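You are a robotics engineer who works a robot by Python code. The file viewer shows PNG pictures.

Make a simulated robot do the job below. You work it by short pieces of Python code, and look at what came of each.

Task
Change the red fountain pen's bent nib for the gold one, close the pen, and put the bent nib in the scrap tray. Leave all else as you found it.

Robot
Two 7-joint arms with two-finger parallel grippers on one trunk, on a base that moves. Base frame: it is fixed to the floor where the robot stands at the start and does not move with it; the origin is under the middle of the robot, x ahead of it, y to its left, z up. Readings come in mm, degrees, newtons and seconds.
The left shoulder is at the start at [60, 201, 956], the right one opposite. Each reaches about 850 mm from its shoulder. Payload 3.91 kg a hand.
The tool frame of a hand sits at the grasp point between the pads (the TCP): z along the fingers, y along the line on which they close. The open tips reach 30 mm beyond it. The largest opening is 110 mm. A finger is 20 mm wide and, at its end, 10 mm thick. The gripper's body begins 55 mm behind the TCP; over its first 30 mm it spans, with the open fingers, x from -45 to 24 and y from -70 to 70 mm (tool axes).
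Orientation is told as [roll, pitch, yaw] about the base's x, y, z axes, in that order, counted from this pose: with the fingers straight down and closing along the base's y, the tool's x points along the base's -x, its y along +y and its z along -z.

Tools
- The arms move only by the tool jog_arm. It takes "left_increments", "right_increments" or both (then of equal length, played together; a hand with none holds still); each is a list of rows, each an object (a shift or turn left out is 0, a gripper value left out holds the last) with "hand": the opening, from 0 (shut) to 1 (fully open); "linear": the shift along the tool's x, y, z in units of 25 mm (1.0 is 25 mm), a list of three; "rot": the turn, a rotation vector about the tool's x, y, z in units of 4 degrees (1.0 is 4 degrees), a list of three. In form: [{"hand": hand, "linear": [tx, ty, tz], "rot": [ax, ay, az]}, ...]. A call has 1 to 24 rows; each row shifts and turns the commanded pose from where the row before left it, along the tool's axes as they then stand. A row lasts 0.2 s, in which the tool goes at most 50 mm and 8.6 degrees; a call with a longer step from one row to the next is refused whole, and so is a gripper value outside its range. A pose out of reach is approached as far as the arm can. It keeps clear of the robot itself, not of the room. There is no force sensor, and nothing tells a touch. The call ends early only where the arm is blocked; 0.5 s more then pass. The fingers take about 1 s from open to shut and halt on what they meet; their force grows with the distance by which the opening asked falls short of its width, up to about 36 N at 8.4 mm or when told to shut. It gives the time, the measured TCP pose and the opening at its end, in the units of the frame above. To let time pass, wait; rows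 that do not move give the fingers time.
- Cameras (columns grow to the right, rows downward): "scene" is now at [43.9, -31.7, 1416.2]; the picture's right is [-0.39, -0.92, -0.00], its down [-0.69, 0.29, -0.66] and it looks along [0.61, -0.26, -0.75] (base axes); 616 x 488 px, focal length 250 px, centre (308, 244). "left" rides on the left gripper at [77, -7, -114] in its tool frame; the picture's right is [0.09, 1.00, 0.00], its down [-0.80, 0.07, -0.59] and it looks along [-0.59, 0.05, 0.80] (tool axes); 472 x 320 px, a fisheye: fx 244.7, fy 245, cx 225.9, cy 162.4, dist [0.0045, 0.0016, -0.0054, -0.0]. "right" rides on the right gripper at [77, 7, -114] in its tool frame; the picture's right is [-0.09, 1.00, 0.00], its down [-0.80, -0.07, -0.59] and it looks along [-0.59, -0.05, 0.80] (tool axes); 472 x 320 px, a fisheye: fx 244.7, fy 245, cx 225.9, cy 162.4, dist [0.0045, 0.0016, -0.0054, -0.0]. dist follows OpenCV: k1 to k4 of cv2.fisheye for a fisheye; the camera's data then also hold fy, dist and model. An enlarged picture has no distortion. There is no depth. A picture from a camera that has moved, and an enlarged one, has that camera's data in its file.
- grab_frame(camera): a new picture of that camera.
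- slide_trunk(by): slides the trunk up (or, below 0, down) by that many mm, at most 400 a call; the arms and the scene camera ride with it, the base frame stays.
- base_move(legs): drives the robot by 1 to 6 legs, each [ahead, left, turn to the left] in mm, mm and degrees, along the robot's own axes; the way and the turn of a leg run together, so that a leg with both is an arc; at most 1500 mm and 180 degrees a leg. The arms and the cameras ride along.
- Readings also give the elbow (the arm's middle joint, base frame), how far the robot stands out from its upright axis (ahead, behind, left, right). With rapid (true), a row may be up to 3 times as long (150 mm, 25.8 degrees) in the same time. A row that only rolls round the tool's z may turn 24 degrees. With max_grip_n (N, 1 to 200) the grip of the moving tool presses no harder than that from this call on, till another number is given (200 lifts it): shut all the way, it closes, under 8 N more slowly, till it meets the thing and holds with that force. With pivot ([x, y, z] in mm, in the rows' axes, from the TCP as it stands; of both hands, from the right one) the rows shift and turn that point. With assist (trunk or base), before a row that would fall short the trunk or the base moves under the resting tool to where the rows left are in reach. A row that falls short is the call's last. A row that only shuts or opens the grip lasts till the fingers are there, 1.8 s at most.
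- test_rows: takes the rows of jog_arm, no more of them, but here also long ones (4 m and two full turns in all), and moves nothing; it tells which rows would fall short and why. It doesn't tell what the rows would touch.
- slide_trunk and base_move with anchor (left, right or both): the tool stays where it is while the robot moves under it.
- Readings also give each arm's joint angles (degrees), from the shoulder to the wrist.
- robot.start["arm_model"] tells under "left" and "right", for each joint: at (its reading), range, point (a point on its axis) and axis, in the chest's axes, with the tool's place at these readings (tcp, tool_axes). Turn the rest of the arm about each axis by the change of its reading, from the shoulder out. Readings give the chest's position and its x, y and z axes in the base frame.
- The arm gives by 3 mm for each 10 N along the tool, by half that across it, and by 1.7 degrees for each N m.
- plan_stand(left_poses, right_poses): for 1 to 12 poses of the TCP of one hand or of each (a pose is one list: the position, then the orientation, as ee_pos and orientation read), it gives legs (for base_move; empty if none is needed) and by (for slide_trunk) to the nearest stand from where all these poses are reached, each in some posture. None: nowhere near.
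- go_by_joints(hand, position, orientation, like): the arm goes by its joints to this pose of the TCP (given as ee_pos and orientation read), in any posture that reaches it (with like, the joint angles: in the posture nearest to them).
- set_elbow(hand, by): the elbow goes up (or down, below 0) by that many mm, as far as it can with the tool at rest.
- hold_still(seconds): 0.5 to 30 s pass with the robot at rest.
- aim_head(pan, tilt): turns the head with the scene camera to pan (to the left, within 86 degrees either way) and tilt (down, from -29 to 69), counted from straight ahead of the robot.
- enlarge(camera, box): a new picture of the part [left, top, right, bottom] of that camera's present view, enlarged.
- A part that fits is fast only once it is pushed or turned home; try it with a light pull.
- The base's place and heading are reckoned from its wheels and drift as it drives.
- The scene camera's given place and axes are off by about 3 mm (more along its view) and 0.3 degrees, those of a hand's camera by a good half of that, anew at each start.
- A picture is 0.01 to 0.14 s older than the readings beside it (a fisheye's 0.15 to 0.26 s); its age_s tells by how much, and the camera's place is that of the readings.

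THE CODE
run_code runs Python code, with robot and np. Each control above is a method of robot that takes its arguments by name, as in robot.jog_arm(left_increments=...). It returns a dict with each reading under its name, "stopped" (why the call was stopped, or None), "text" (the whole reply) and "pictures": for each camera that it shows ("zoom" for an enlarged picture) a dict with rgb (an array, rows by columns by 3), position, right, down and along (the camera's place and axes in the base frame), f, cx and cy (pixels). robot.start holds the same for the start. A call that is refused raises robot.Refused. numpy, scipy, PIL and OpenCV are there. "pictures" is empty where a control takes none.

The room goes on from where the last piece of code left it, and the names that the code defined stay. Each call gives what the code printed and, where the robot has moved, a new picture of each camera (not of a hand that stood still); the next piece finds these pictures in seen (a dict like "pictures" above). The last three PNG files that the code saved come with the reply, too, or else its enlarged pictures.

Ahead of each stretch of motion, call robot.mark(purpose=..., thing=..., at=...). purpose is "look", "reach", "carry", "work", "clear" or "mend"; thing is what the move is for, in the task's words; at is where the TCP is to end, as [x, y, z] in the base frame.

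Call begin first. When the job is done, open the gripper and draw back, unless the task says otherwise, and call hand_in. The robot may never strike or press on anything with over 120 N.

Request:
begin()

```text
The code runs in /workdir/runs/start0.
clock: 0.0
left_ee_pos: [309.1, -12.3, 927.2]
left_orientation: [0.0, 0.0, 0.0]
left_gripper_width: 109.9
left_joint angles: [-45.1, 23.5, 1.7, 110.5, -16.2, 61.8, 56.5]
left_elbow: [154.7, 218.9, 1282.0]
right_ee_pos: [389.6, -410.3, 905.2]
right_orientation: [0.1, 0.0, 0.0]
right_gripper_width: 109.9
right_joint angles: [7.7, 12.0, -18.3, 99.9, -16.4, 60.9, -18.3]
right_elbow: [128.7, -324.3, 1264.3]
trunk travel left (down, up): [-400.0, 190.0]
robot x, y, heading: [-0.9, 4.0, 0.2]
stands out: [440.0, 287.0, 298.0, 480.0]
chest position: [1.2, -0.6, 955.6]
chest axes: [[1.0, 0.0, -0.0013], [0.0, 1.0, 0.0009], [0.0013, -0.0009, 1.0]]
head pan, tilt: [-23.0, 48.6]
at 0 s; pictures: scene, right, left
```

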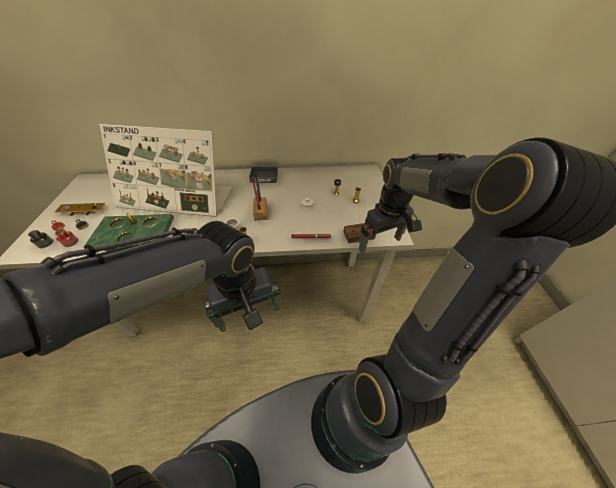

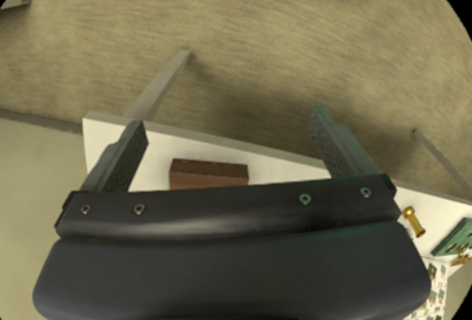

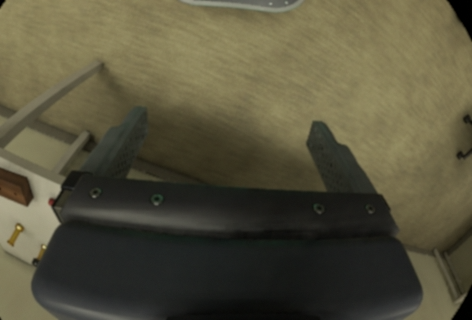

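```python
print(robot.start.keys())
for k,v in robot.start.items():
    if k not in('pictures','text'): print(k,v)
a=robot.enlarge(camera='scene',box=[215,150,415,270])
b=robot.enlarge(camera='scene',box=[280,170,380,250])
c=robot.enlarge(camera='scene',box=[215,160,315,245])
print(a['text'])
```

```text
dict_keys(['stopped', 'text', 'clock', 'left_ee_pos', 'left_orientation', 'left_gripper_width', 'left_joint angles', 'left_elbow', 'right_ee_pos', 'right_orientation', 'right_gripper_width', 'right_joint angles', 'right_elbow', 'trunk travel left (down, up)', 'robot x, y, heading', 'stands out', 'chest position', 'chest axes', 'head pan, tilt', 'pictures', 'arm_model'])
stopped None
clock 0.0
left_ee_pos [309.1, -12.3, 927.2]
left_orientation [0.0, 0.0, 0.0]
left_gripper_width 109.9
left_joint angles [-45.1, 23.5, 1.7, 110.5, -16.2, 61.8, 56.5]
left_elbow [154.7, 218.9, 1282.0]
right_ee_pos [389.6, -410.3, 905.2]
right_orientation [0.1, 0.0, 0.0]
right_gripper_width 109.9
right_joint angles [7.7, 12.0, -18.3, 99.9, -16.4, 60.9, -18.3]
right_elbow [128.7, -324.3, 1264.3]
trunk travel left (down, up) [-400.0, 190.0]
robot x, y, heading [-0.9, 4.0, 0.2]
stands out [440.0, 287.0, 298.0, 480.0]
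chest position [1.2, -0.6, 955.6]
chest axes [[1.0, 0.0, -0.0013], [0.0, 1.0, 0.0009], [0.0013, -0.0009, 1.0]]
head pan, tilt [-23.0, 48.6]
arm_model {'left': {'at': [-45.13, 23.52, 1.68, 110.51, -16.24, 61.82, 56.49], 'range': [[-129.0, 129.0], [-84.0, 118.0], [-147.0, 147.0], [2.0, 152.0], [-164.0, 164.0], [-115.0, 115.0], [-172.0, 172.0]], 'point': [[58.9, 146.9, -151.0], [58.7, 202.2, 0.1], [87.1, 207.3, 97.3], [153.4, 219.0, 324.2], [202.2, 145.6, 277.2], [305.7, -10.4, 177.5], [305.9, -10.5, 107.5]], 'axis': [[-0.0013, 0.3437, 0.9391], [0.7091, 0.6625, -0.2415], [-0.2802, -0.0496, -0.9587], [0.7278, 0.6402, -0.2459], [-0.4881, 0.7354, 0.4702], [0.8335, 0.5525, 0.001], [-0.0021, 0.0013, 1.0]], 'slides': [False, False, False, False, False, False, False], 'tcp': [306.1, -10.7, -27.5], 'tool_axes': [[-1.0, -0.0006, -0.0021], [-0.0006, 1.0, -0.0013], [0.0021, -0.0013, -1.0]]}, 'right': {'at': [7.71, 12.01, -18.29, 99.91, -16.41, 60.88, -18.3], 'range': [[-129.0, 129.0], [-84.0, 118.0], [-147.0, 147.0], [2.0, 152.0], [-164.0, 164.0], [-115.0, 115.0], [-172.0, 172.0]], 'point': [[58.9, -145.5, -150.8], [58.7, -200.6, 0.5], [79.5, -237.2, 92.7], [128.0, -322.5, 308.0], [210.9, -349.9, 259.6], [387.1, -408.2, 156.7], [387.2, -408.2, 86.7]], 'axis': [[0.0013, 0.3421, -0.9397], [0.1337, 0.9312, 0.3392], [0.2049, -0.3608, 0.9099], [0.4312, 0.8678, 0.247], [0.8303, -0.2745, -0.485], [0.3139, 0.9495, -0.0001], [0.0018, -0.0007, -1.0]], 'slides': [False, False, False, False, False, False, False], 'tcp': [387.4, -408.3, -48.3], 'tool_axes': [[-1.0, -0.0001, -0.0018], [0.0, 1.0, -0.0007], [0.0018, -0.0007, -1.0]]}}
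3.08 times; it has an f, cx and cy of its own
at 0 s; pictures: 002_zoom.png, 003_zoom.png, 004_zoom.png
```

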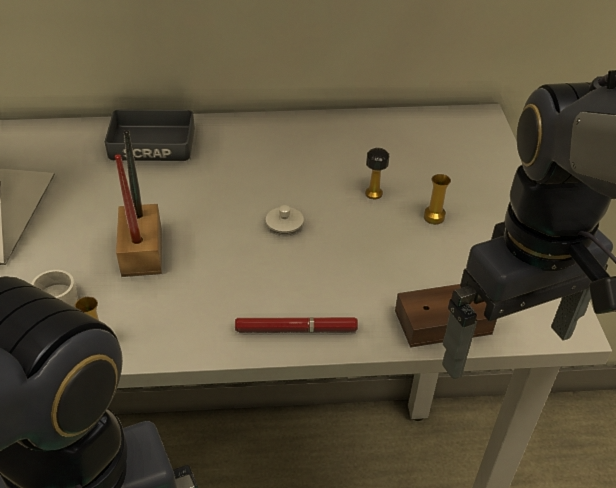

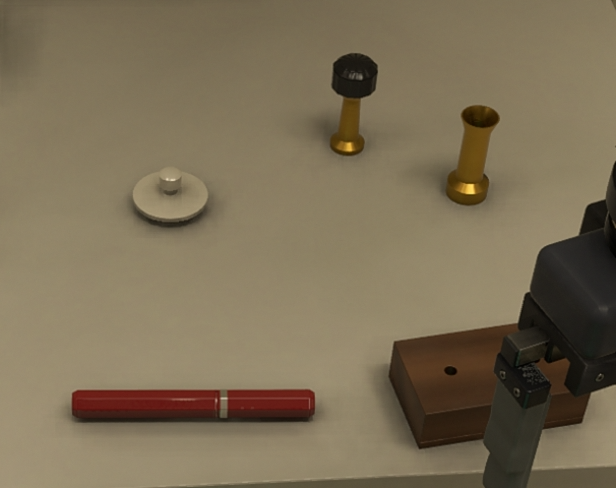

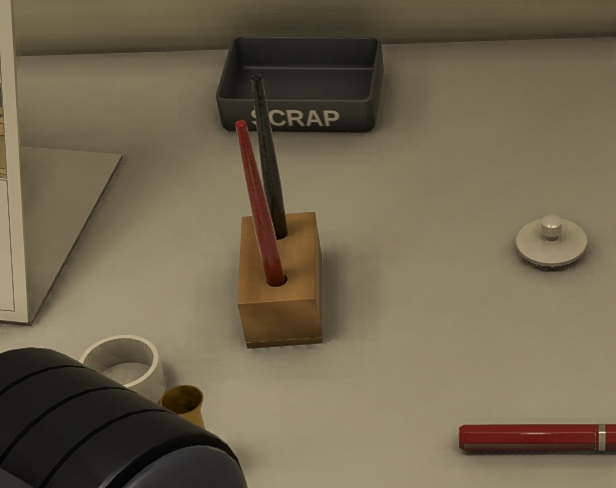

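```python
a=robot.enlarge(camera='scene',box=[95,118,225,222])
b=robot.enlarge(camera='scene',box=[20,180,180,270])
c=robot.enlarge(camera='scene',box=[335,195,415,260])
```

```text
at 0 s; pictures: 005_zoom.png, 006_zoom.png, 007_zoom.png
```

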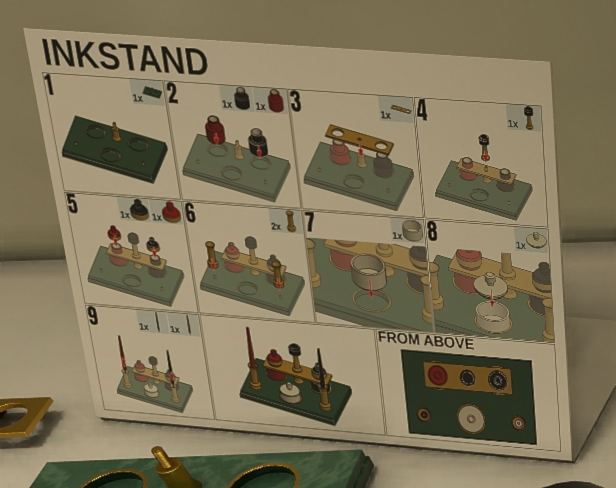

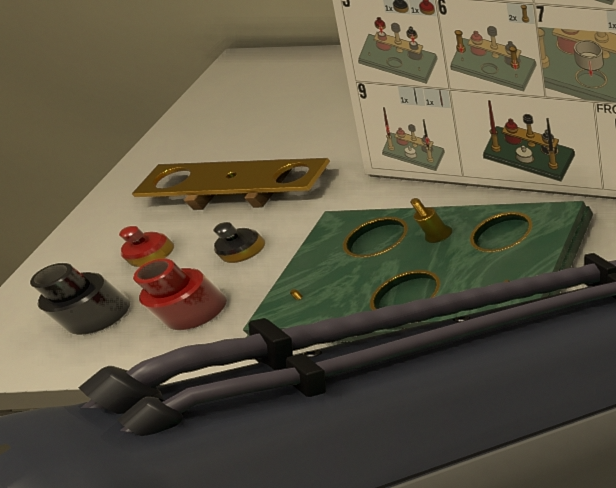

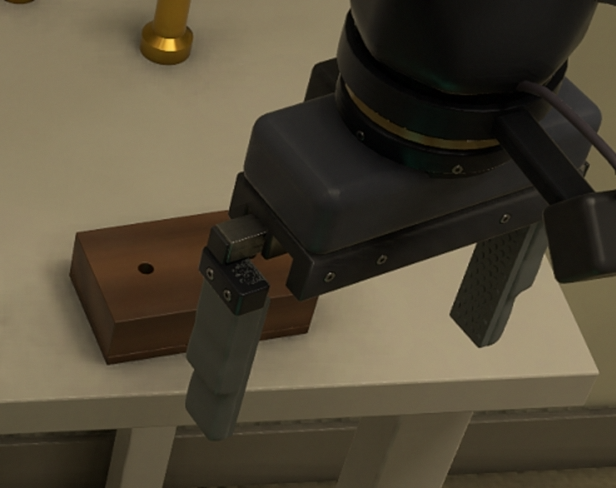

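```python
a=robot.enlarge(camera='right',box=[140,120,290,220])
b=robot.enlarge(camera='left',box=[0,140,120,280])
c=robot.enlarge(camera='right',box=[370,170,472,300])
```

```text
at 0 s; pictures: 008_zoom.png, 009_zoom.png, 010_zoom.png
```

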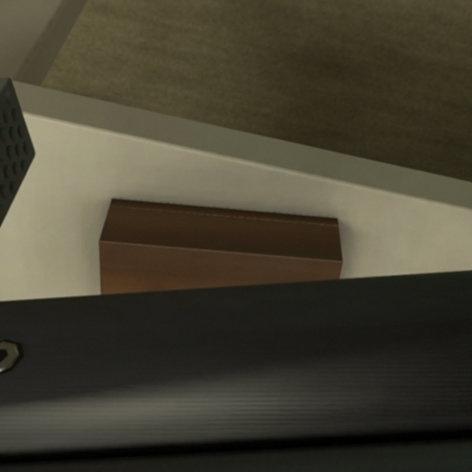

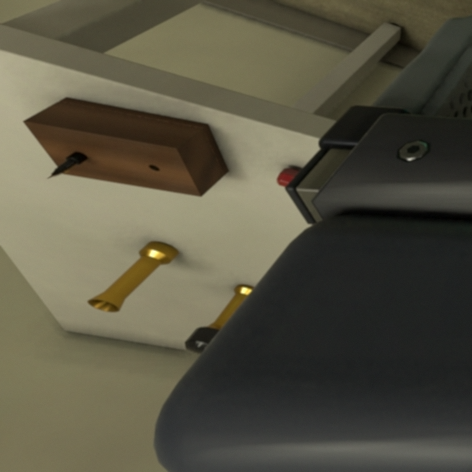

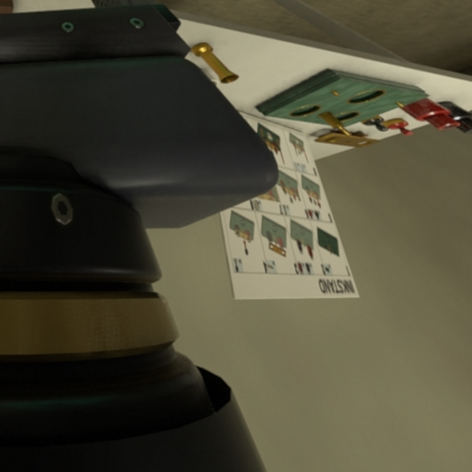

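```python
a=robot.enlarge(camera='left',box=[0,165,50,215])
b=robot.enlarge(camera='scene',box=[285,215,340,258])
P=robot.start['pictures']
for k,v in P.items(): print(k,{x:(y if x!='rgb' else y.shape) for x,y in v.items()})
print({x:(y if x!='rgb' else y.shape) for x,y in a['pictures']['zoom'].items()})
import os; print(os.listdir('.'))
```

```text
scene {'position': array([  43.9,  -31.7, 1416.2]), 'right': array([-3.906e-01, -9.206e-01, -3.000e-04]), 'down': array([-0.6919,  0.2937, -0.6596]), 'along': array([ 0.6073, -0.2574, -0.7516]), 'f': 249.5, 'cx': 308.0, 'cy': 244.0, 'age_s': 0.035, 'rgb': (488, 616, 3)}
right {'position': array([ 312. , -403.9, 1019.4]), 'right': array([ 8.770e-02,  9.961e-01, -5.000e-04]), 'down': array([ 0.8014, -0.0702,  0.594 ]), 'along': array([ 0.5917, -0.0525, -0.8045]), 'f': 244.7, 'cx': 225.9, 'cy': 162.4, 'fy': 245.0, 'dist': array([ 0.0045,  0.0016, -0.0054, -0.    ]), 'model': 'fisheye', 'age_s': 0.206, 'rgb': (320, 472, 3)}
left {'position': array([ 231.8,  -20.2, 1040.8]), 'right': array([-8.95e-02,  9.96e-01,  5.00e-04]), 'down': array([0.801 , 0.0717, 0.5944]), 'along': array([ 0.5919,  0.0536, -0.8042]), 'f': 244.7, 'cx': 225.9, 'cy': 162.4, 'fy': 245.0, 'dist': array([ 0.0045,  0.0016, -0.0054, -0.    ]), 'model': 'fisheye', 'age_s': 0.196, 'rgb': (320, 472, 3)}
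{'position': array([ 231.8,  -20.2, 1040.8]), 'right': array([-8.95e-02,  9.96e-01,  5.00e-04]), 'down': array([0.801 , 0.0717, 0.5944]), 'along': array([ 0.5919,  0.0536, -0.8042]), 'f': 984.7, 'cx': 1331.1, 'cy': 74.8, 'age_s': 0.196, 'rgb': (472, 472, 3)}
['now.json', '.link', '.new', '.mark', '.shown', 'printed.txt', 'pics']
at 0 s; pictures: 011_zoom.png, 012_zoom.png
```

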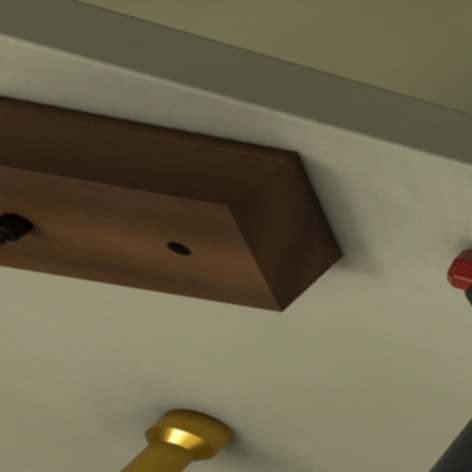

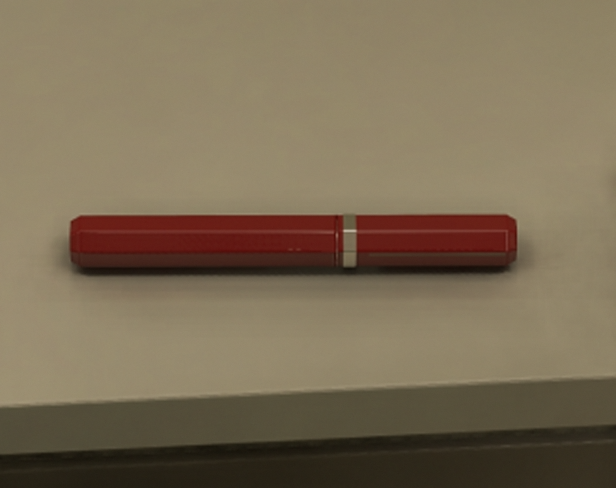

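```python
import cv2
from PIL import Image
from scipy.spatial.transform import Rotation as Rot
np.set_printoptions(precision=2,suppress=True,linewidth=150)
def ray(p,u,v):
    x=(u-p['cx'])/p['f']; y=(v-p['cy'])/p.get('fy',p['f'])
    if p.get('model')=='fisheye':
        K=np.array([[p['f'],0,p['cx']],[0,p['fy'],p['cy']],[0,0,1]])
        q=cv2.fisheye.undistortPoints(np.array([[[u,v]]],float),K,np.array(p['dist']))[0,0]
        x,y=q
    d=x*np.array(p['right'])+y*np.array(p['down'])+np.array(p['along'])
    return np.array(p['position'],float),d/np.linalg.norm(d)
def onz(p,u,v,z):
    o,d=ray(p,u,v); return o+d*(z-o[2])/d[2]
def tri(*obs):
    A=np.zeros((3,3));b=np.zeros(3);rs=[]
    for p,u,v in obs:
        o,d=ray(p,u,v);M=np.eye(3)-np.outer(d,d);A+=M;b+=M@o;rs.append((o,M))
    x=np.linalg.solve(A,b)
    return x,[round(float(np.linalg.norm(M@(x-o))),2) for o,M in rs]
def proj(p,X):
    d=np.array(X,float)-p['position'];x=d@p['right'];y=d@p['down'];z=d@p['along']
    if p.get('model')=='fisheye':
        r=np.hypot(x,y);th=np.arctan2(r,z);k=p['dist']
        td=th*(1+k[0]*th**2+k[1]*th**4+k[2]*th**6+k[3]*th**8)
        return np.array([p['cx']+p['f']*td*x/r,p['cy']+p['fy']*td*y/r])
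    return np.array([p['cx']+p['f']*x/z,p['cy']+p['f']*y/z])
def Z(cam,box):
    return robot.enlarge(camera=cam,box=[int(round(x)) for x in box])['pictures']['zoom']
L11=a['pictures']['zoom']; S12=b['pictures']['zoom']
S7=Z('scene',[335,195,415,260]); L9=Z('left',[0,140,120,280]); R8=Z('right',[140,120,290,220])
print('hole',tri((S7,146,268),(L11,179,248)))
print('top front-left',tri((S7,113,320),(L11,228,205),(R8,342,260)))
print('bot front-left',tri((S7,108,363),(L11,298,152),(R8,338,219)))
print('top back-left',tri((S7,76,232),(L11,281,311)))
print('bot front-right',tri((S7,308,333),(L9,68,98),(R8,112,199)))
print('top fr',tri((L9,24,121),(R8,100,240)))
```

```text
hole (array([ 540.32, -418.16,  788.39]), [4.86, 4.86])
top front-left (array([ 518.05, -391.22,  783.94]), [7.42, 4.01, 3.76])
bot front-left (array([ 517.54, -391.13,  755.14]), [6.56, 3.36, 3.39])
top back-left (array([ 574.8 , -400.33,  787.69]), [4.95, 4.95])
bot front-right (array([ 498.86, -490.63,  753.72]), [6.57, 2.52, 4.16])
top fr (array([ 495.14, -491.81,  782.98]), [0.56, 0.56])
at 0 s; pictures: 013_zoom.png, 014_zoom.png, 015_zoom.png
```

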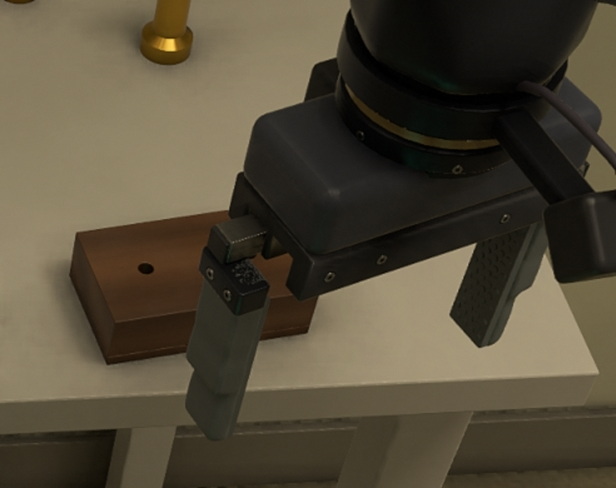

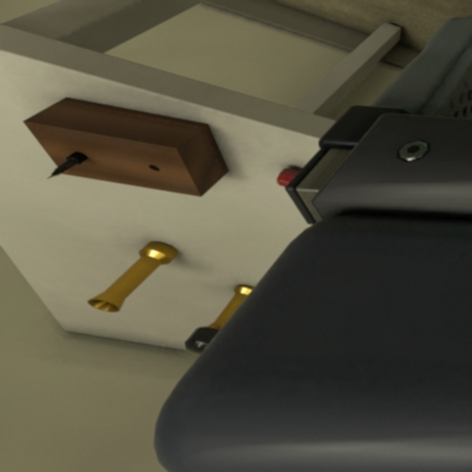

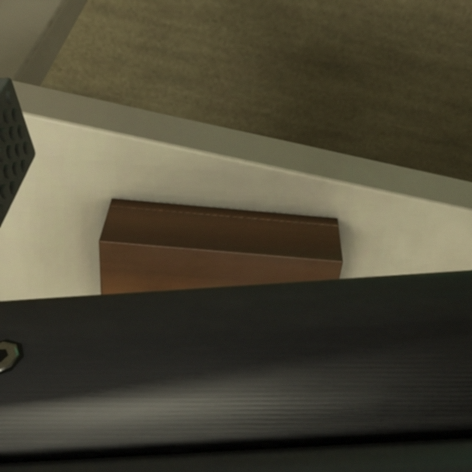

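```python
print('top front-left',tri((L11,228,205),(R8,342,260)))
print('bot front-left',tri((L11,298,152),(R8,338,219)))
print('bot front-right',tri((L9,68,98),(R8,112,199)))
print('top fr',tri((L9,24,121),(R8,100,240)))
for z in (750,):
    print('S bot fl',onz(S7,108,363,z),'S bot fr',onz(S7,308,333,z))
    print('pen ends', onz(S12,70,240,z+8),onz(S12,517,240,z+8),'joint',onz(S12,337,240,z+8))
    print('pen w',onz(S12,200,215,z+8),onz(S12,200,268,z+8))
    print('L cap end',onz(L11,452,272,z+8))
    S=P['scene']
    for n,(u,v) in dict(front_r=(414,247),back_r=(377,164),front_l=(0,265),back_l=(79,174),fm=(260,254)).items(): print(n,onz(S,u,v,z))
    for n,(u,v) in dict(lid=(307,203),post=(336,192),tube=(356,200),penblock=(260,219),cup=(233,225),tray=(263,178)).items(): print(n,onz(S,u,v,z))
print('nib base',onz(L9,80,157,780),'hole',onz(L9,154,167,780))
x=Z('left',[0,150,40,200])
x=Z('scene',[240,155,290,195])
```

```text
top front-left (array([ 513.53, -392.14,  784.05]), [0.3, 0.3])
bot front-left (array([ 513.78, -391.76,  754.93]), [0.22, 0.22])
bot front-right (array([ 496.01, -492.23,  752.99]), [0.93, 0.93])
top fr (array([ 495.14, -491.81,  782.98]), [0.56, 0.56])
S bot fl [ 528.87 -393.35  750.  ] S bot fr [ 508.19 -491.31  750.  ]
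pen ends [ 634.11 -216.19  758.  ] [ 577.8  -348.81  758.  ] joint [ 600.47 -295.41  758.  ]
pen w [ 628.02 -258.96  758.  ] [ 606.4  -250.14  758.  ]
L cap end [ 575.07 -358.94  758.  ]
front_r [ 423.66 -597.33  750.  ]
back_r [ 933.25 -779.27  750.  ]
front_l [895.49 714.62 750.  ]
back_l [1408.53  562.61  750.  ]
fm [604.55 -90.37 750.  ]
lid [ 792.29 -344.47  750.  ]
post [ 811.53 -489.38  750.  ]
tube [ 729.85 -541.63  750.  ]
penblock [ 774.56 -138.34  750.  ]
cup [782.42 -34.58 750.  ]
tray [1037.64 -226.87  750.  ]
nib base [ 536.19 -482.22  780.  ] hole [ 543.12 -429.33  780.  ]
at 0 s; pictures: 016_zoom.png, 017_zoom.png
```

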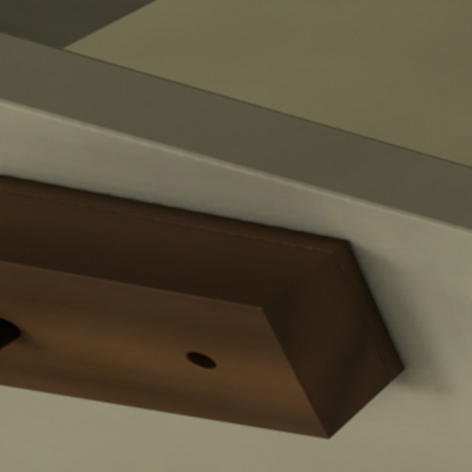

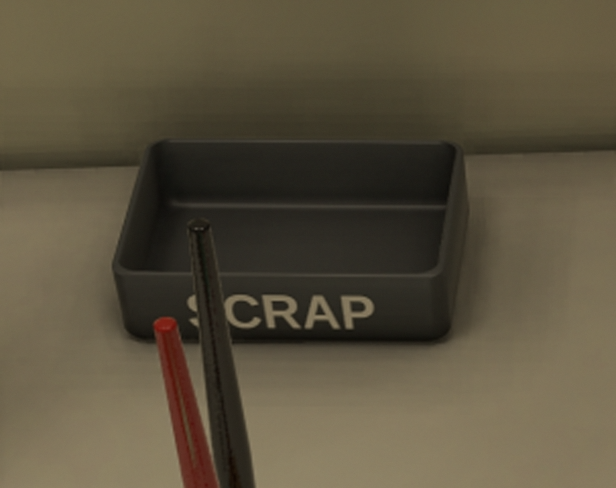

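```python
S=P['scene']
for n,(u,v,z) in dict(cab_corner=(517,340,0),cab2=(616,285,0),cab3=(590,470,0),leg_fr=(362,320,0),leg_br=(352,267,0),leg_fl=(133,335,0),basefront=(340,372,300),basefront2=(250,402,300),wall=(450,252,0),wall2=(560,300,0)).items(): print(n,onz(S,u,v,z))
x=Z('scene',[440,230,616,488])
S4=Z('scene',[215,160,315,245])
print(onz(S4,246,347,754),onz(S4,323,343,754))
# height of dip pens: assume above holder
for (u,v) in [(241,123),(257,77)]:
    for z in (880,900,920,940): print(z,onz(S4,u,v,z))
print('holes',onz(S4,277,281,810),onz(S4,279,235,810))
```

```text
cab_corner [   63.45 -1321.03     0.  ]
cab2 [   62.69 -2246.61     0.  ]
cab3 [ -439.82 -1114.65     0.  ]
leg_fr [ 507.75 -577.59    0.  ]
leg_br [ 871.24 -716.18    0.  ]
leg_fl [941.78 675.61  -0.  ]
basefront [ 251.   -261.89  300.  ]
basefront2 [292.05 104.43 300.  ]
wall [  708.67 -1446.09     0.  ]
wall2 [  134.37 -1796.23     0.  ]
[ 771.12 -114.9   754.  ] [ 754.68 -163.59  754.  ]
880 [ 836.64 -150.02  880.  ]
900 [ 807.07 -145.6   900.  ]
920 [ 777.5  -141.19  920.  ]
940 [ 747.93 -136.78  940.  ]
880 [ 883.31 -173.17  880.  ]
900 [ 852.   -167.89  900.  ]
920 [ 820.69 -162.61  920.  ]
940 [ 789.39 -157.34  940.  ]
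holes [ 761.88 -142.17  810.  ] [ 806.34 -156.03  810.  ]
at 0 s; pictures: 018_zoom.png, 019_zoom.png
```

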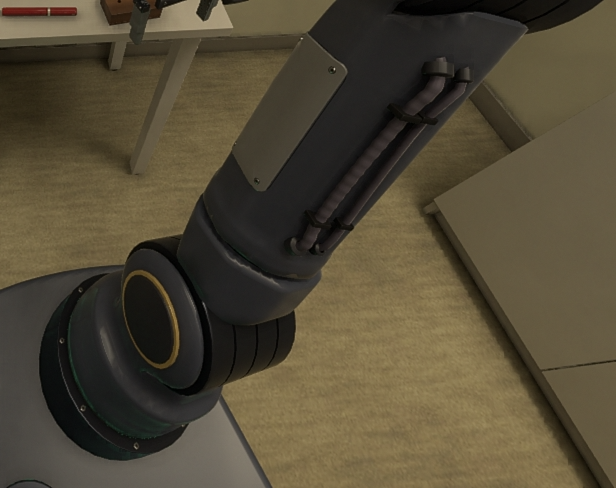

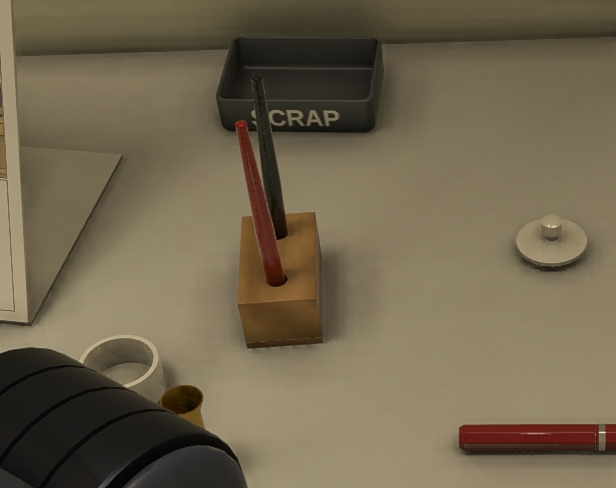

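```python
from scipy.optimize import least_squares
R0=np.diag([-1.,1,-1])
def o2R(o): return Rot.from_euler('xyz',o,degrees=True).as_matrix()@R0
def R2o(R): return Rot.from_matrix(R@R0.T).as_euler('xyz',degrees=True)
def rv(v): return Rot.from_rotvec(np.radians(v)).as_matrix()
AM=robot.start['arm_model']
def fk(h,q,pts=False):
    m=AM[h];R=np.eye(3);t=np.zeros(3);PP=[]
    for i in range(7):
        a=np.array(m['axis'][i]);a=a/np.linalg.norm(a);p=np.array(m['point'][i])
        PP.append(R@p+t)
        Ri=rv(a*(q[i]-m['at'][i]));t=R@(p-Ri@p)+t;R=R@Ri
    T=R@np.array(m['tcp'])+t;RR=R@np.array(m['tool_axes']).T
    return (T,RR,PP) if pts else (T,RR)
def ik(h,T,R,q0,w=0.02):
    rg=np.array(AM[h]['range']);q0=np.clip(q0,rg[:,0]+1,rg[:,1]-1)
    def f(q):
        t,r=fk(h,q);return np.r_[t-T,3*np.degrees(Rot.from_matrix(r@R.T).as_rotvec()),w*(q-q0)]
    s=least_squares(f,q0,bounds=(rg[:,0],rg[:,1]));return s.x,np.linalg.norm(s.fun[:6])
# chest frame = table-aligned
ch=np.array([220,-130,956.])
Rv=np.array([[0,0,1],[-1,0,0],[0,-1,0.]]).T  # x up, z to the right
print(np.linalg.det(Rv))
Rpick=np.array([[0,-1,0],[-1,0,0],[0,0,-1.]]).T
print(np.linalg.det(Rpick),R2o(Rpick),R2o(Rv))
q=np.array(AM['left']['at'])
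for yaw in (0,30,60,90):
    q,e=ik('left',np.array([662,-35,790])-ch,o2R([0,0,yaw]),q);print(yaw,q,e)
for k in (1,2,3):
    R=rv([-30*k,0,0])@Rpick
    q,e=ik('left',np.array([662-20*k,-35-25*k,790+40*k])-ch,R,q);print(k,q,e,fk('left',q,True)[2][3]+ch)
```

```text
1.0
solution.py:74: UserWarning: Gimbal lock detected. Setting third angle to zero since it is not possible to uniquely determine all angles.
1.0 [ 0.  0. 90.] [-90.  90.   0.]
0 [-19.93  41.07  -4.48 104.17 -24.11  43.37  35.28] 0.006423598904392426
30 [-25.66  41.62 -12.1  104.18 -16.98  41.91  59.54] 0.0055452809593651755
60 [-31.39  42.71 -19.81 104.19  -9.17  40.92  83.16] 0.005269914598259617
90 [-36.96  44.39 -27.47 104.2   -0.75  40.52 106.24] 0.0049957700993356075
1 [-13.64  32.16  -8.2  111.15  23.35  38.18  78.15] 0.015534377813882349 [ 453.14  130.76 1239.7 ]
2 [  7.2   32.09   6.06 116.18  53.37  48.04  45.51] 0.015622189609970083 [ 456.45  191.81 1217.61]
3 [ 19.67  41.61  15.76 119.67  71.19  64.33  23.53] 0.008242132611898958 [ 489.74  230.05 1167.85]
at 0 s; pictures: none, as the robot has not moved
```

```python
robot.mark(purpose='reach',thing='red fountain pen',at=[612,-255,900])
r=robot.base_move(legs=[[205,-160,-20]])
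print(r['text'])
```

```text
clock: 2.2
left_ee_pos: [458.5, -312.8, 927.4]
left_orientation: [0.1, 0.0, -19.9]
left_gripper_width: 109.9
left_joint angles: [-45.1, 23.6, 1.7, 110.5, -16.2, 61.9, 56.5]
left_elbow: [394.1, -43.5, 1279.7]
right_ee_pos: [399.2, -714.0, 905.0]
right_orientation: [0.1, 0.1, -20.0]
right_gripper_width: 109.9
right_joint angles: [7.7, 12.1, -18.3, 99.8, -16.3, 60.9, -18.4]
right_elbow: [184.8, -543.9, 1260.8]
trunk travel left (down, up): [-400.0, 190.0]
robot x, y, heading: [176.3, -198.0, -20.1]
stands out: [440.0, 287.0, 298.0, 480.0]
chest position: [174.2, -196.0, 955.2]
chest axes: [[0.9396, -0.3422, -0.0015], [0.3422, 0.9396, 0.001], [0.001, -0.0015, 1.0]]
head pan, tilt: [-23.0, 48.6]
at 2 s; pictures: scene, right, left
```

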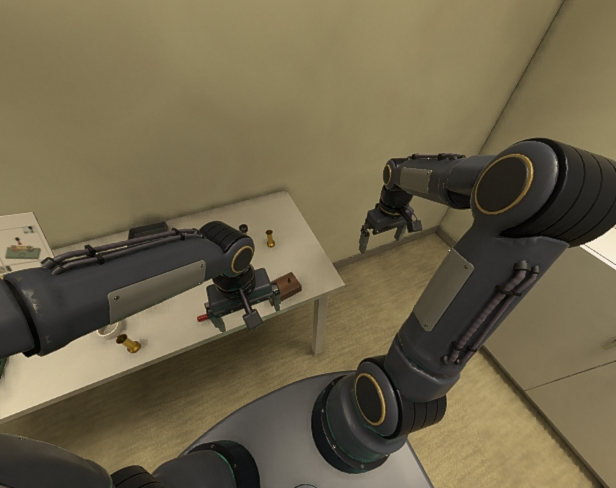

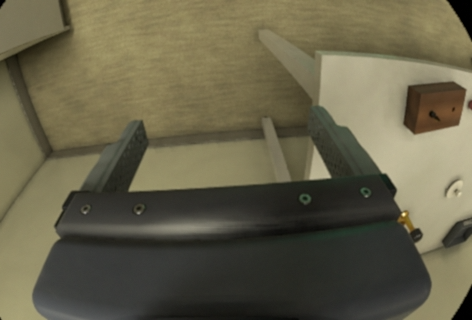

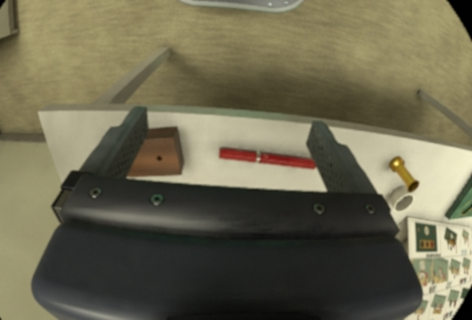

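```python
last=r
La=Z('left',[210,110,330,200])
Ra=Z('right',[400,70,472,142])
Sa=Z('scene',[255,255,325,310])
```

```text
at 2 s; pictures: 022_zoom.png, 023_zoom.png, 024_zoom.png
```

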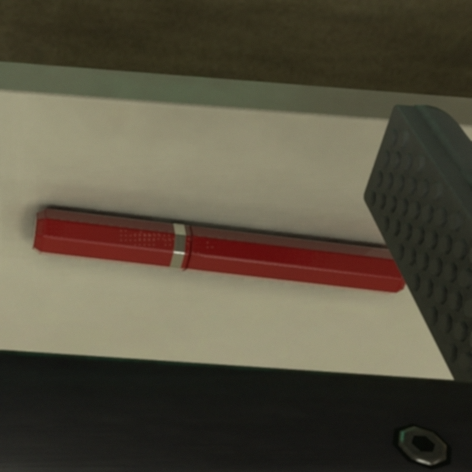

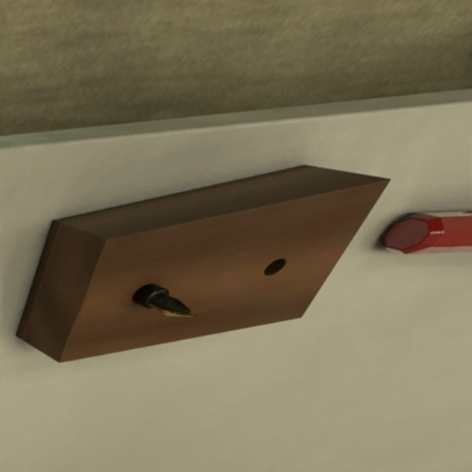

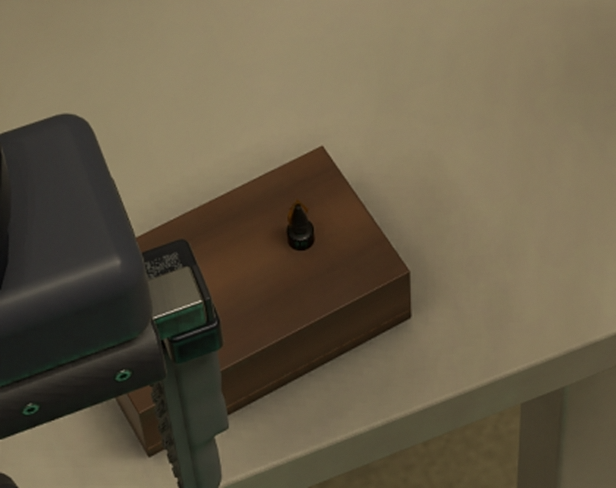

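```python
Lb=Z('left',[120,115,200,195])
Rb=Z('right',[418,98,452,132])
Sb=Z('scene',[279,270,301,288])
```

```text
at 2 s; pictures: 025_zoom.png, 026_zoom.png, 027_zoom.png
```

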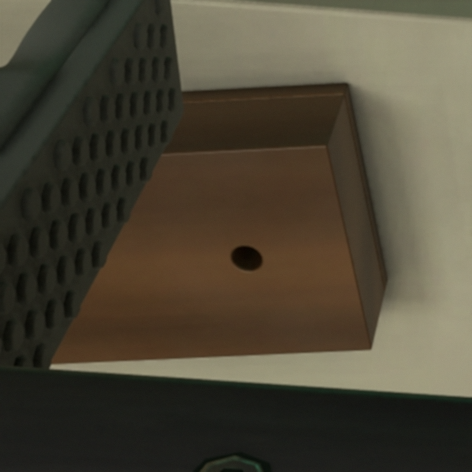

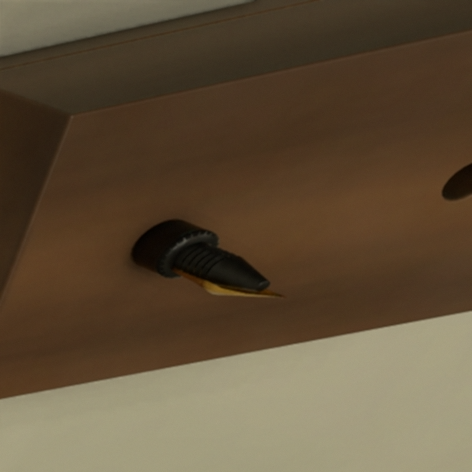

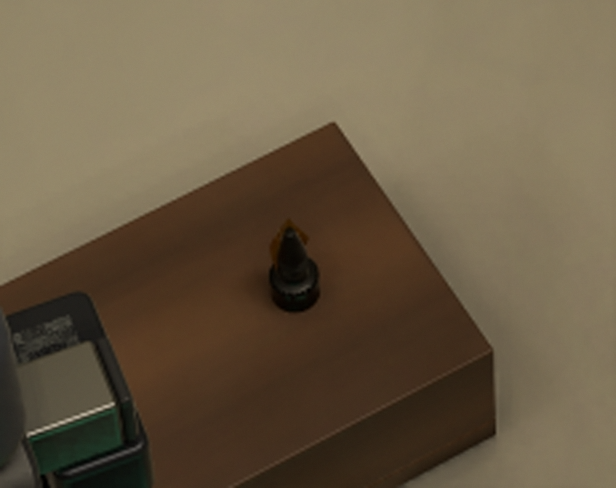

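```python
Rt=rv([0,0,-20])   # table axes in base
def uv(p): return Rt.T@np.array(p,float)
def xy(p): return Rt@np.array(p,float)
def show(n,t):
    if isinstance(t,tuple): print(n,t[0],uv(t[0]),t[1])
    else: print(n,t,uv(t))
show('hole',tri((Lb,247,258),(Ra,275,267)))
show('top fl',tri((Lb,327,146),(Ra,391,179)))
show('top bl',tri((Lb,371,349),(Ra,302,317)))
show('bot fl',tri((Lb,348,84),(Ra,304,165)))
show('top fr',tri((Sa,409,271),(Ra,106,239)))
show('top br',tri((Sa,323,147),(Ra,61,362)))
show('tip',tri((Sb,289,217),(Rb,285,296)))
show('cap end',tri((La,36,230),(Ra,406,235)))
zt=784.5
for n,(u,v) in dict(fr=(106,239),br=(61,362),fl=(391,179),bl=(302,317),hole=(275,267)).items(): show(n,onz(Ra,u,v,zt))
show('nibbase',onz(Rb,160,245,zt))
for zz in (788,790,792): show('collar top',onz(Rb,190,254,zz))
for zz in (805,810,815): show('tip',onz(Rb,285,296,zz))
print('hole dia',np.linalg.norm(onz(Lb,231,256,zt)-onz(Lb,263,260,zt)))
for n,(u,v) in dict(capend=(36,230),joint=(188,247),barrel=(405,269),e1=(240,229),e2=(237,276)).items(): show(n,onz(La,u,v,762.5))
```

```text
hole [ 536.08 -422.7   788.48] [ 648.33 -213.85  788.48] [0.49, 0.49]
top fl [ 511.96 -392.47  788.72] [ 615.32 -193.71  788.72] [0.72, 0.72]
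top bl [ 569.86 -404.4   788.61] [ 673.81 -185.11  788.61] [0.42, 0.42]
bot fl [ 512.04 -392.64  759.08] [ 615.45 -193.83  759.08] [0.84, 0.84]
top fr [ 495.99 -489.97  788.77] [ 633.65 -290.78  788.77] [4.55, 4.55]
top br [ 554.23 -501.36  788.59] [ 692.28 -281.56  788.59] [3.82, 3.82]
tip [ 530.16 -471.73  813.41] [ 659.53 -261.96  813.41] [4.01, 4.01]
cap end [ 562.11 -349.18  766.8 ] [ 647.63 -135.87  766.8 ] [0.22, 0.22]
fr [ 493.52 -487.51  784.5 ] [ 630.5  -289.32  784.5 ]
br [ 553.09 -498.86  784.5 ] [ 690.36 -279.6   784.5 ]
fl [ 514.39 -387.57  784.5 ] [ 615.92 -188.26  784.5 ]
bl [ 573.55 -399.77  784.5 ] [ 675.69 -179.49  784.5 ]
hole [ 539.   -418.51  784.5 ] [ 649.64 -208.92  784.5 ]
nibbase [ 529.54 -468.21  784.5 ] [ 657.74 -258.86  784.5 ]
collar top [ 531.07 -465.86  788.  ] [ 658.38 -256.13  788.  ]
collar top [ 529.33 -467.71  790.  ] [ 657.37 -258.46  790.  ]
collar top [ 527.58 -469.55  792.  ] [ 656.36 -260.79  792.  ]
tip [ 532.85 -464.52  805.  ] [ 659.59 -254.26  805.  ]
tip [ 528.1  -469.53  810.  ] [ 656.84 -260.59  810.  ]
tip [ 523.34 -474.54  815.  ] [ 654.08 -266.93  815.  ]
hole dia 7.610431809922132
capend [ 565.15 -350.11  762.5 ] [ 650.81 -135.7   762.5 ]
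joint [ 587.54 -296.48  762.5 ] [653.51 -77.65 762.5 ]
barrel [ 619.49 -217.24  762.5 ] [656.44   7.74 762.5 ]
e1 [ 584.42 -276.23  762.5 ] [643.65 -59.69 762.5 ]
e2 [ 606.1  -280.49  762.5 ] [665.49 -56.28 762.5 ]
at 2 s; pictures: none, as the robot has not moved
```

```python
from scipy.spatial.transform import Slerp
from math import comb
def pose(h,r=None):
    r=r or last
    return np.array(r[h+'_ee_pos'],float),o2R(r[h+'_orientation'])
def smooth(n):
    t=np.arange(1,n+1)/n
    return 0.5*(t*t*(3-2*t))+0.5*t if n>2 else t
def bez(pts,s):
    n=len(pts)-1;return sum(comb(n,i)*s**i*(1-s)**(n-i)*np.array(p,float) for i,p in enumerate(pts))
def seg(p0,Ra_,pts,Rb_,n,g0=None,g1=None,rs=(0,1),gs=(0,1)):
    out=[];sl=Slerp([0,1],Rot.from_matrix([Ra_,Rb_]))
    for s in smooth(n):
        k=float(np.clip((s-rs[0])/(rs[1]-rs[0]),0,1));kg=float(np.clip((s-gs[0])/(gs[1]-gs[0]),0,1))
        out.append((bez([p0]+list(pts),s),sl(k).as_matrix(),None if g1 is None else (g1 if g0 is None else g0+(g1-g0)*kg)))
    return out
def rows(p,R,poses):
    out=[]
    for q,Q,g in poses:
        d={'linear':[float(x) for x in R.T@(q-p)/25],'rot':[float(x) for x in np.degrees(Rot.from_matrix(R.T@Q).as_rotvec())/4]}
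        if g is not None: d['hand']=float(np.clip(g/110,0,1))
        out.append(d);p,R=q,Q
    return out
def mx(rw): return round(max(np.linalg.norm(x.get('linear',[0]*3)) for x in rw)*25,1),round(max(np.linalg.norm(x.get('rot',[0]*3)) for x in rw)*4,1)
def mv(h,pts,R1,n,g0=None,g1=None,**k):
    p,R=pose(h);return rows(p,R,seg(p,R,pts,R if R1 is None else R1,n,g0,g1,**k))
LOG=[]
def rep(r=None):
    r=r or last
    print('t',r['clock'],'stopped',r['stopped'])
    for h in('left','right'):
        p,R=pose(h,r);print(h,'uv',uv(p),'ori(t)',R2o(Rt.T@R),'w',r[h+'_gripper_width'],'q',r[h+'_joint angles'])
def jog(L=None,Rr=None,**k):
    global last
    a={}
    if L: a['left_increments']=L
    if Rr: a['right_increments']=Rr
    last=robot.jog_arm(**a,**k);LOG.append(last);rep()
    if last['stopped']: print(last['text'])
    return last
def Ot(r,p,y): return Rt@o2R([r,p,y])
import warnings;warnings.filterwarnings('ignore')
rA=last
L=mv('left',[xy([640,-60,920]),xy([651,-50,840])],Ot(0,0,87.8),15,110,50)
Rr=mv('right',[xy([615,-275,885])],Ot(0,0,0),15,110,45)
print(mx(L),mx(Rr))
print(robot.test_rows(left_increments=L,right_increments=Rr)['text'])
robot.mark(purpose='reach',thing='red fountain pen',at=[float(x) for x in xy([651,-50,840])])
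jog(L,Rr);
```

```text
(np.float64(15.4), np.float64(7.3)) (np.float64(21.7), np.float64(0.0))
every row is in reach
t 6.8 stopped None
left uv [650.84 -49.38 839.7 ] ori(t) [ 0.3  0.  87.9] w 50.1 q [-39.8, 36.2, -22.8, 105.9, -7.4, 47.7, 113.5]
right uv [ 614.23 -273.62  885.6 ] ori(t) [-0.1  0.   0.1] w 44.8 q [-20.7, 18.6, -4.9, 114.1, -21.9, 55.1, 29.7]
at 7 s; pictures: scene, right, left
```

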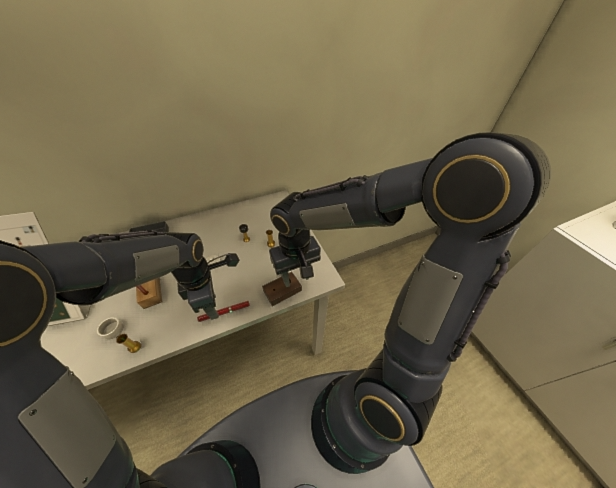

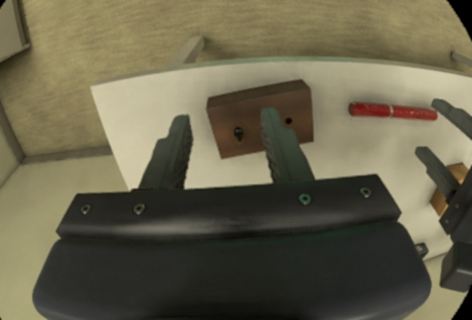

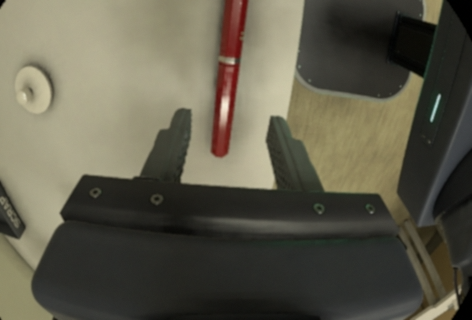

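```python
rB=last
Lc=Z('left',[160,30,300,170])
Rc=Z('right',[200,60,320,180])
Rd=Z('right',[340,55,460,175])
```

```text
at 7 s; pictures: 031_zoom.png, 032_zoom.png, 033_zoom.png
```

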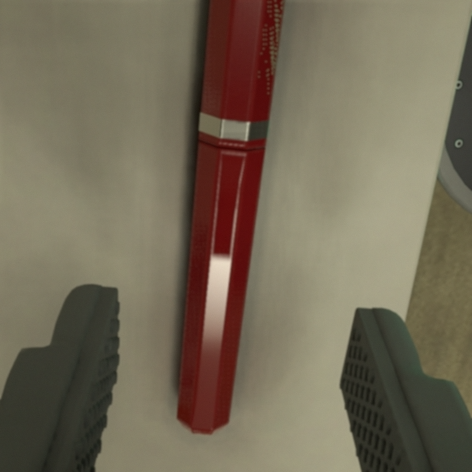

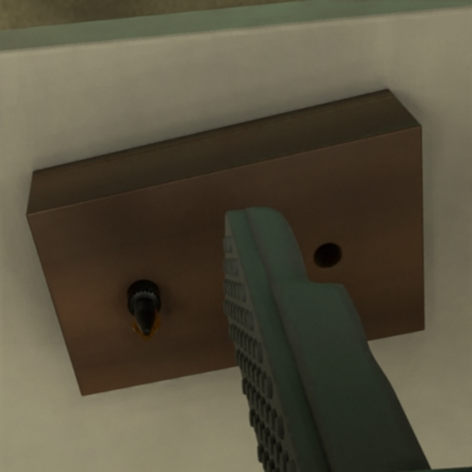

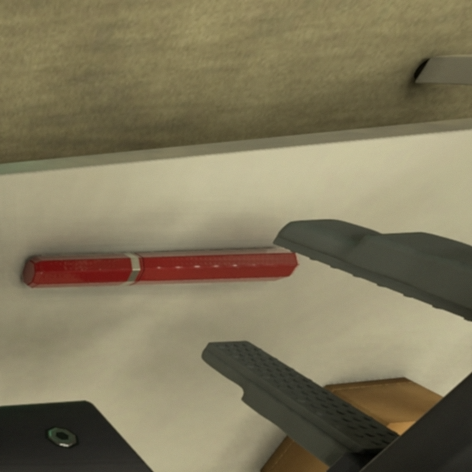

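```python
CAL={'left':np.zeros(6),'right':np.zeros(6),'scene':np.zeros(6)}
def cor(p,c):
    C=np.array([p['right'],p['down'],p['along']],float).T
    U,_,Vt=np.linalg.svd(C);C=U@Vt
    q=dict(p);q['position']=np.array(p['position'])+C@c[:3];C2=C@rv(c[3:])
    q['right'],q['down'],q['along']=C2.T;return q
OBS=[]
def add(cam,p,sig=0.3,**pts):
    for n,(u,v) in pts.items(): OBS.append((cam,p,n,u,v,sig))
add('right',Rc,fr=(27,214),br=(81,395),fl=(421,126),bl=(424,329),hole=(328,255),bfr=(34,171),bfl=(388,89))
add('right',Ra,fr=(106,239),br=(61,362),fl=(391,179),bl=(302,317),hole=(275,267),bfr=(53,220),bfl=(304,165))
add('left',Lb,fl=(327,146),bl=(371,349),hole=(247,258),bfl=(348,84))
add('left',Lc,0.5,band=(235,130))
add('left',La,0.6,band=(177,259))
add('right',Rd,0.7,band=(136,276),capend=(28,272))
add('right',Ra,0.5,capend=(406,235))
add('scene',Sa,0.5,fr=(409,271),br=(323,147),bfr=(411,317),bfl=(150,455))
add('scene',Sb,0.5,tip=(289,217))
add('right',Rb,0.4,tip=(285,296))
FIX=[]  # (cam,p,point in base,u,v,sig)
def bundle(verbose=True):
    names=sorted({o[2] for o in OBS});X0=[]
    for n in names: X0.append(tri(*[(o[1],o[3],o[4]) for o in OBS if o[2]==n])[0])
    cams=['left','right','scene']
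    def f(x):
        c={k:x[6*i:6*i+6] for i,k in enumerate(cams)};X=x[18:].reshape(-1,3);res=[]
        cache={}
        def one(cam,p,Pt,u,v,sig):
            if id(p) not in cache: cache[id(p)]=cor(p,c[cam])
            q=cache[id(p)];d=np.linalg.norm(Pt-q['position'])
            return (proj(q,Pt)-[u,v])/q['f']*d/sig
        for cam,p,n,u,v,sig in OBS: res+=list(one(cam,p,X[names.index(n)],u,v,sig))
        for cam,p,Pt,u,v,sig in FIX: res+=list(one(cam,p,Pt,u,v,sig))
        for k in cams:
            s=2 if k=='scene' else 1
            res+=list(c[k][:3]/(1.7*s))+list(c[k][3:]/(0.2*s))
        return np.array(res)
    s=least_squares(f,np.r_[np.zeros(18),np.ravel(X0)])
    cov=np.linalg.inv(s.jac.T@s.jac);sd=np.sqrt(np.diag(cov))
    for i,k in enumerate(cams): CAL[k]=s.x[6*i:6*i+6];print(k,CAL[k],sd[6*i:6*i+6])
    PT={n:s.x[18+3*i:21+3*i] for i,n in enumerate(names)}
    if verbose:
        for i,n in enumerate(names): print(n,uv(PT[n]),sd[18+3*i:21+3*i])
        print('res',s.fun[:-18])
    return PT
PT=bundle()
def intool(h,r,X):
    p,R=pose(h,r);return R.T@(X-p)
def ontool(h,r,p,u,v,axis,val):
    o,d=ray(p,u,v);T,R=pose(h,r);o=R.T@(o-T);d=R.T@d;return o+d*(val-o[axis])/d[axis]
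for (u,v) in [(118,289),(357,307)]: print('Lc tip',ontool('left',rB,cor(Lc,CAL['left']),u,v,0,10))
print('Rc tip',ontool('right',rB,cor(Rc,CAL['right']),225,212,0,10))
```

```text
left [-1.45  1.28  0.56 -0.01 -0.14  0.08] [1.01 1.05 1.26 0.18 0.17 0.17]
right [-1.62  2.61  3.23 -0.1   0.08 -0.09] [0.93 1.04 1.17 0.18 0.13 0.04]
scene [ 2.    0.94 -4.66 -0.16  0.31 -0.02] [2.85 2.8  2.67 0.22 0.22 0.24]
band [651.24 -86.57 777.7 ] [0.8  0.58 2.1 ]
bfl [ 618.29 -196.16  758.14] [0.65 0.95 1.59]
bfr [ 632.76 -294.69  758.42] [0.73 1.07 1.42]
bl [ 676.82 -187.39  787.91] [0.67 0.95 1.59]
br [ 691.13 -286.17  788.4 ] [0.72 1.07 1.44]
capend [ 650.74 -138.03  766.  ] [0.9  1.19 1.83]
fl [ 618.23 -195.97  787.73] [0.62 0.94 1.56]
fr [ 632.97 -294.76  787.32] [0.71 1.05 1.4 ]
hole [ 651.33 -216.18  787.73] [0.65 0.99 1.52]
tip [ 658.91 -266.01  812.09] [0.77 1.08 1.48]
res [ 0.08 -0.26  0.41 -0.4   0.04  0.1  -0.2   0.01 -0.51  0.13  0.   -0.06 -0.2   0.7   0.06  0.37 -0.03 -0.14  0.06  0.24  0.01 -0.15  0.03 -0.32
 -0.01 -0.    0.14  0.25 -0.07 -0.57  0.16  0.27  0.4   0.46 -0.4  -0.83  0.03  0.58 -0.53  0.87 -0.36 -0.83  0.14  1.15 -0.06 -0.5   0.41  0.38
  0.32 -1.11 -0.03 -0.09 -0.58  0.86 -0.01 -0.03 -0.   -0.02]
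Lc tip [ 10.   -25.29  31.06]
Lc tip [10.   27.16 31.74]
Rc tip [10.   21.85 26.61]
at 7 s; pictures: none, as the robot has not moved
```

```python
q=cor(Lc,CAL['left'])
for (a_,b_) in [((211,0),(285,0)),((198,140),(266,145)),((178,410),(232,412))]:
    A_=onz(q,*a_,767);B_=onz(q,*b_,767);print(uv((A_+B_)/2),np.linalg.norm(A_-B_))
show('joint',onz(q,233,147,775.5));show('end',onz(q,203,433,774))
Lt=Z('left',[165,95,305,195]);Rtip=Z('right',[160,95,300,195])
```

```text
[ 649.68 -111.52  767.  ] 16.390562464437274
[651.46 -81.52 767.  ] 16.785361223324653
[655.24  -2.13 767.  ] 16.811291632773813
joint [ 583.92 -300.38  775.5 ] [651.44 -82.56 775.5 ]
end [ 616.55 -223.    774.  ] [655.64   1.32 774.  ]
at 7 s; pictures: 034_zoom.png, 035_zoom.png
```

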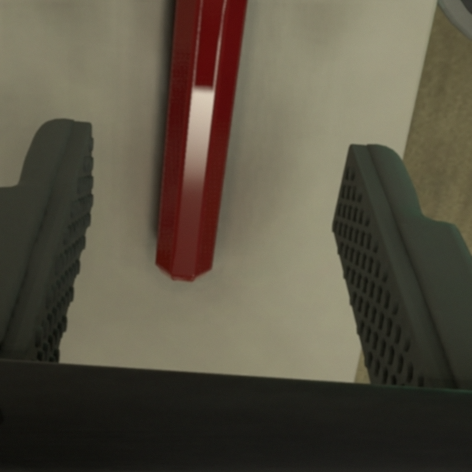

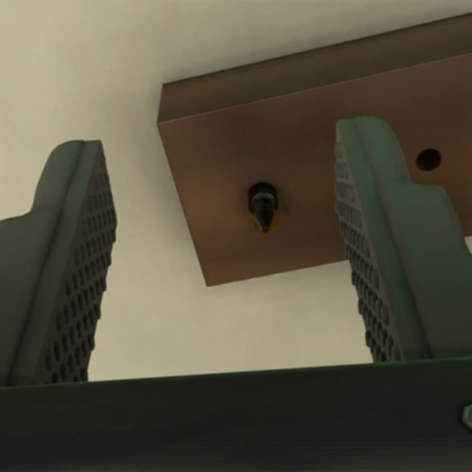

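```python
for h,p,pts in (('left',Lt,[(91,122,10),(351,145,10),(333,230,-10)]),('right',Rtip,[(101,140,10),(336,121,10),(116,222,-10)])):
    for c in (np.zeros(6),CAL[h]):
        print(h,[ontool(h,rB,cor(p,c),u,v,2,30) for u,v,x in pts])
    T,R=pose(h,rB);print(R.T@(p['position']-T),R.T@p['right'],R.T@p['along'])
```

```text
left [array([ 12.45, -23.6 ,  30.  ]), array([12.13, 28.52, 30.  ]), array([-7.94, 28.65, 30.  ])]
left [array([ 10.82, -25.3 ,  30.  ]), array([10.4 , 26.93, 30.  ]), array([-9.71, 27.01, 30.  ])]
[  78.03   -7.12 -114.44] [0.09 1.   0.  ] [-0.59  0.05  0.8 ]
right [array([ 12.17, -22.42,  30.  ]), array([12.07, 24.21, 30.  ]), array([ -6.86, -22.65,  30.  ])]
right [array([  8.42, -24.06,  30.  ]), array([ 8.41, 22.27, 30.  ]), array([-10.52, -24.24,  30.  ])]
[  77.32    7.44 -113.61] [-0.09  1.    0.  ] [-0.59 -0.05  0.8 ]
at 7 s; pictures: none, as the robot has not moved
```

```python
def pad(h,rw,n):
    return rw+[{} for _ in range(n-len(rw))]
L=mv('left',[xy([652.5,-55,815]),xy([652.5,-55,791])],Ot(0,0,87.1),6,50,32)
robot.mark(purpose='reach',thing='red fountain pen barrel',at=[float(x) for x in xy([652.5,-55,791])])
rC=jog(L)
Ld=Z('left',[160,40,300,180]);Re=Z('right',[340,55,460,175])
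```

```text
t 8.8 stopped None
left uv [652.75 -54.64 792.3 ] ori(t) [-0.1  0.1 86.9] w 36.9 q [-37.4, 42.6, -21.7, 107.0, -6.5, 39.5, 112.4]
right uv [ 614.74 -273.86  885.7 ] ori(t) [-0.1  0.   0.1] w 44.8 q [-20.7, 18.6, -4.9, 114.0, -21.8, 55.1, 29.7]
at 9 s; pictures: scene, left, 037_zoom.png, 038_zoom.png
```

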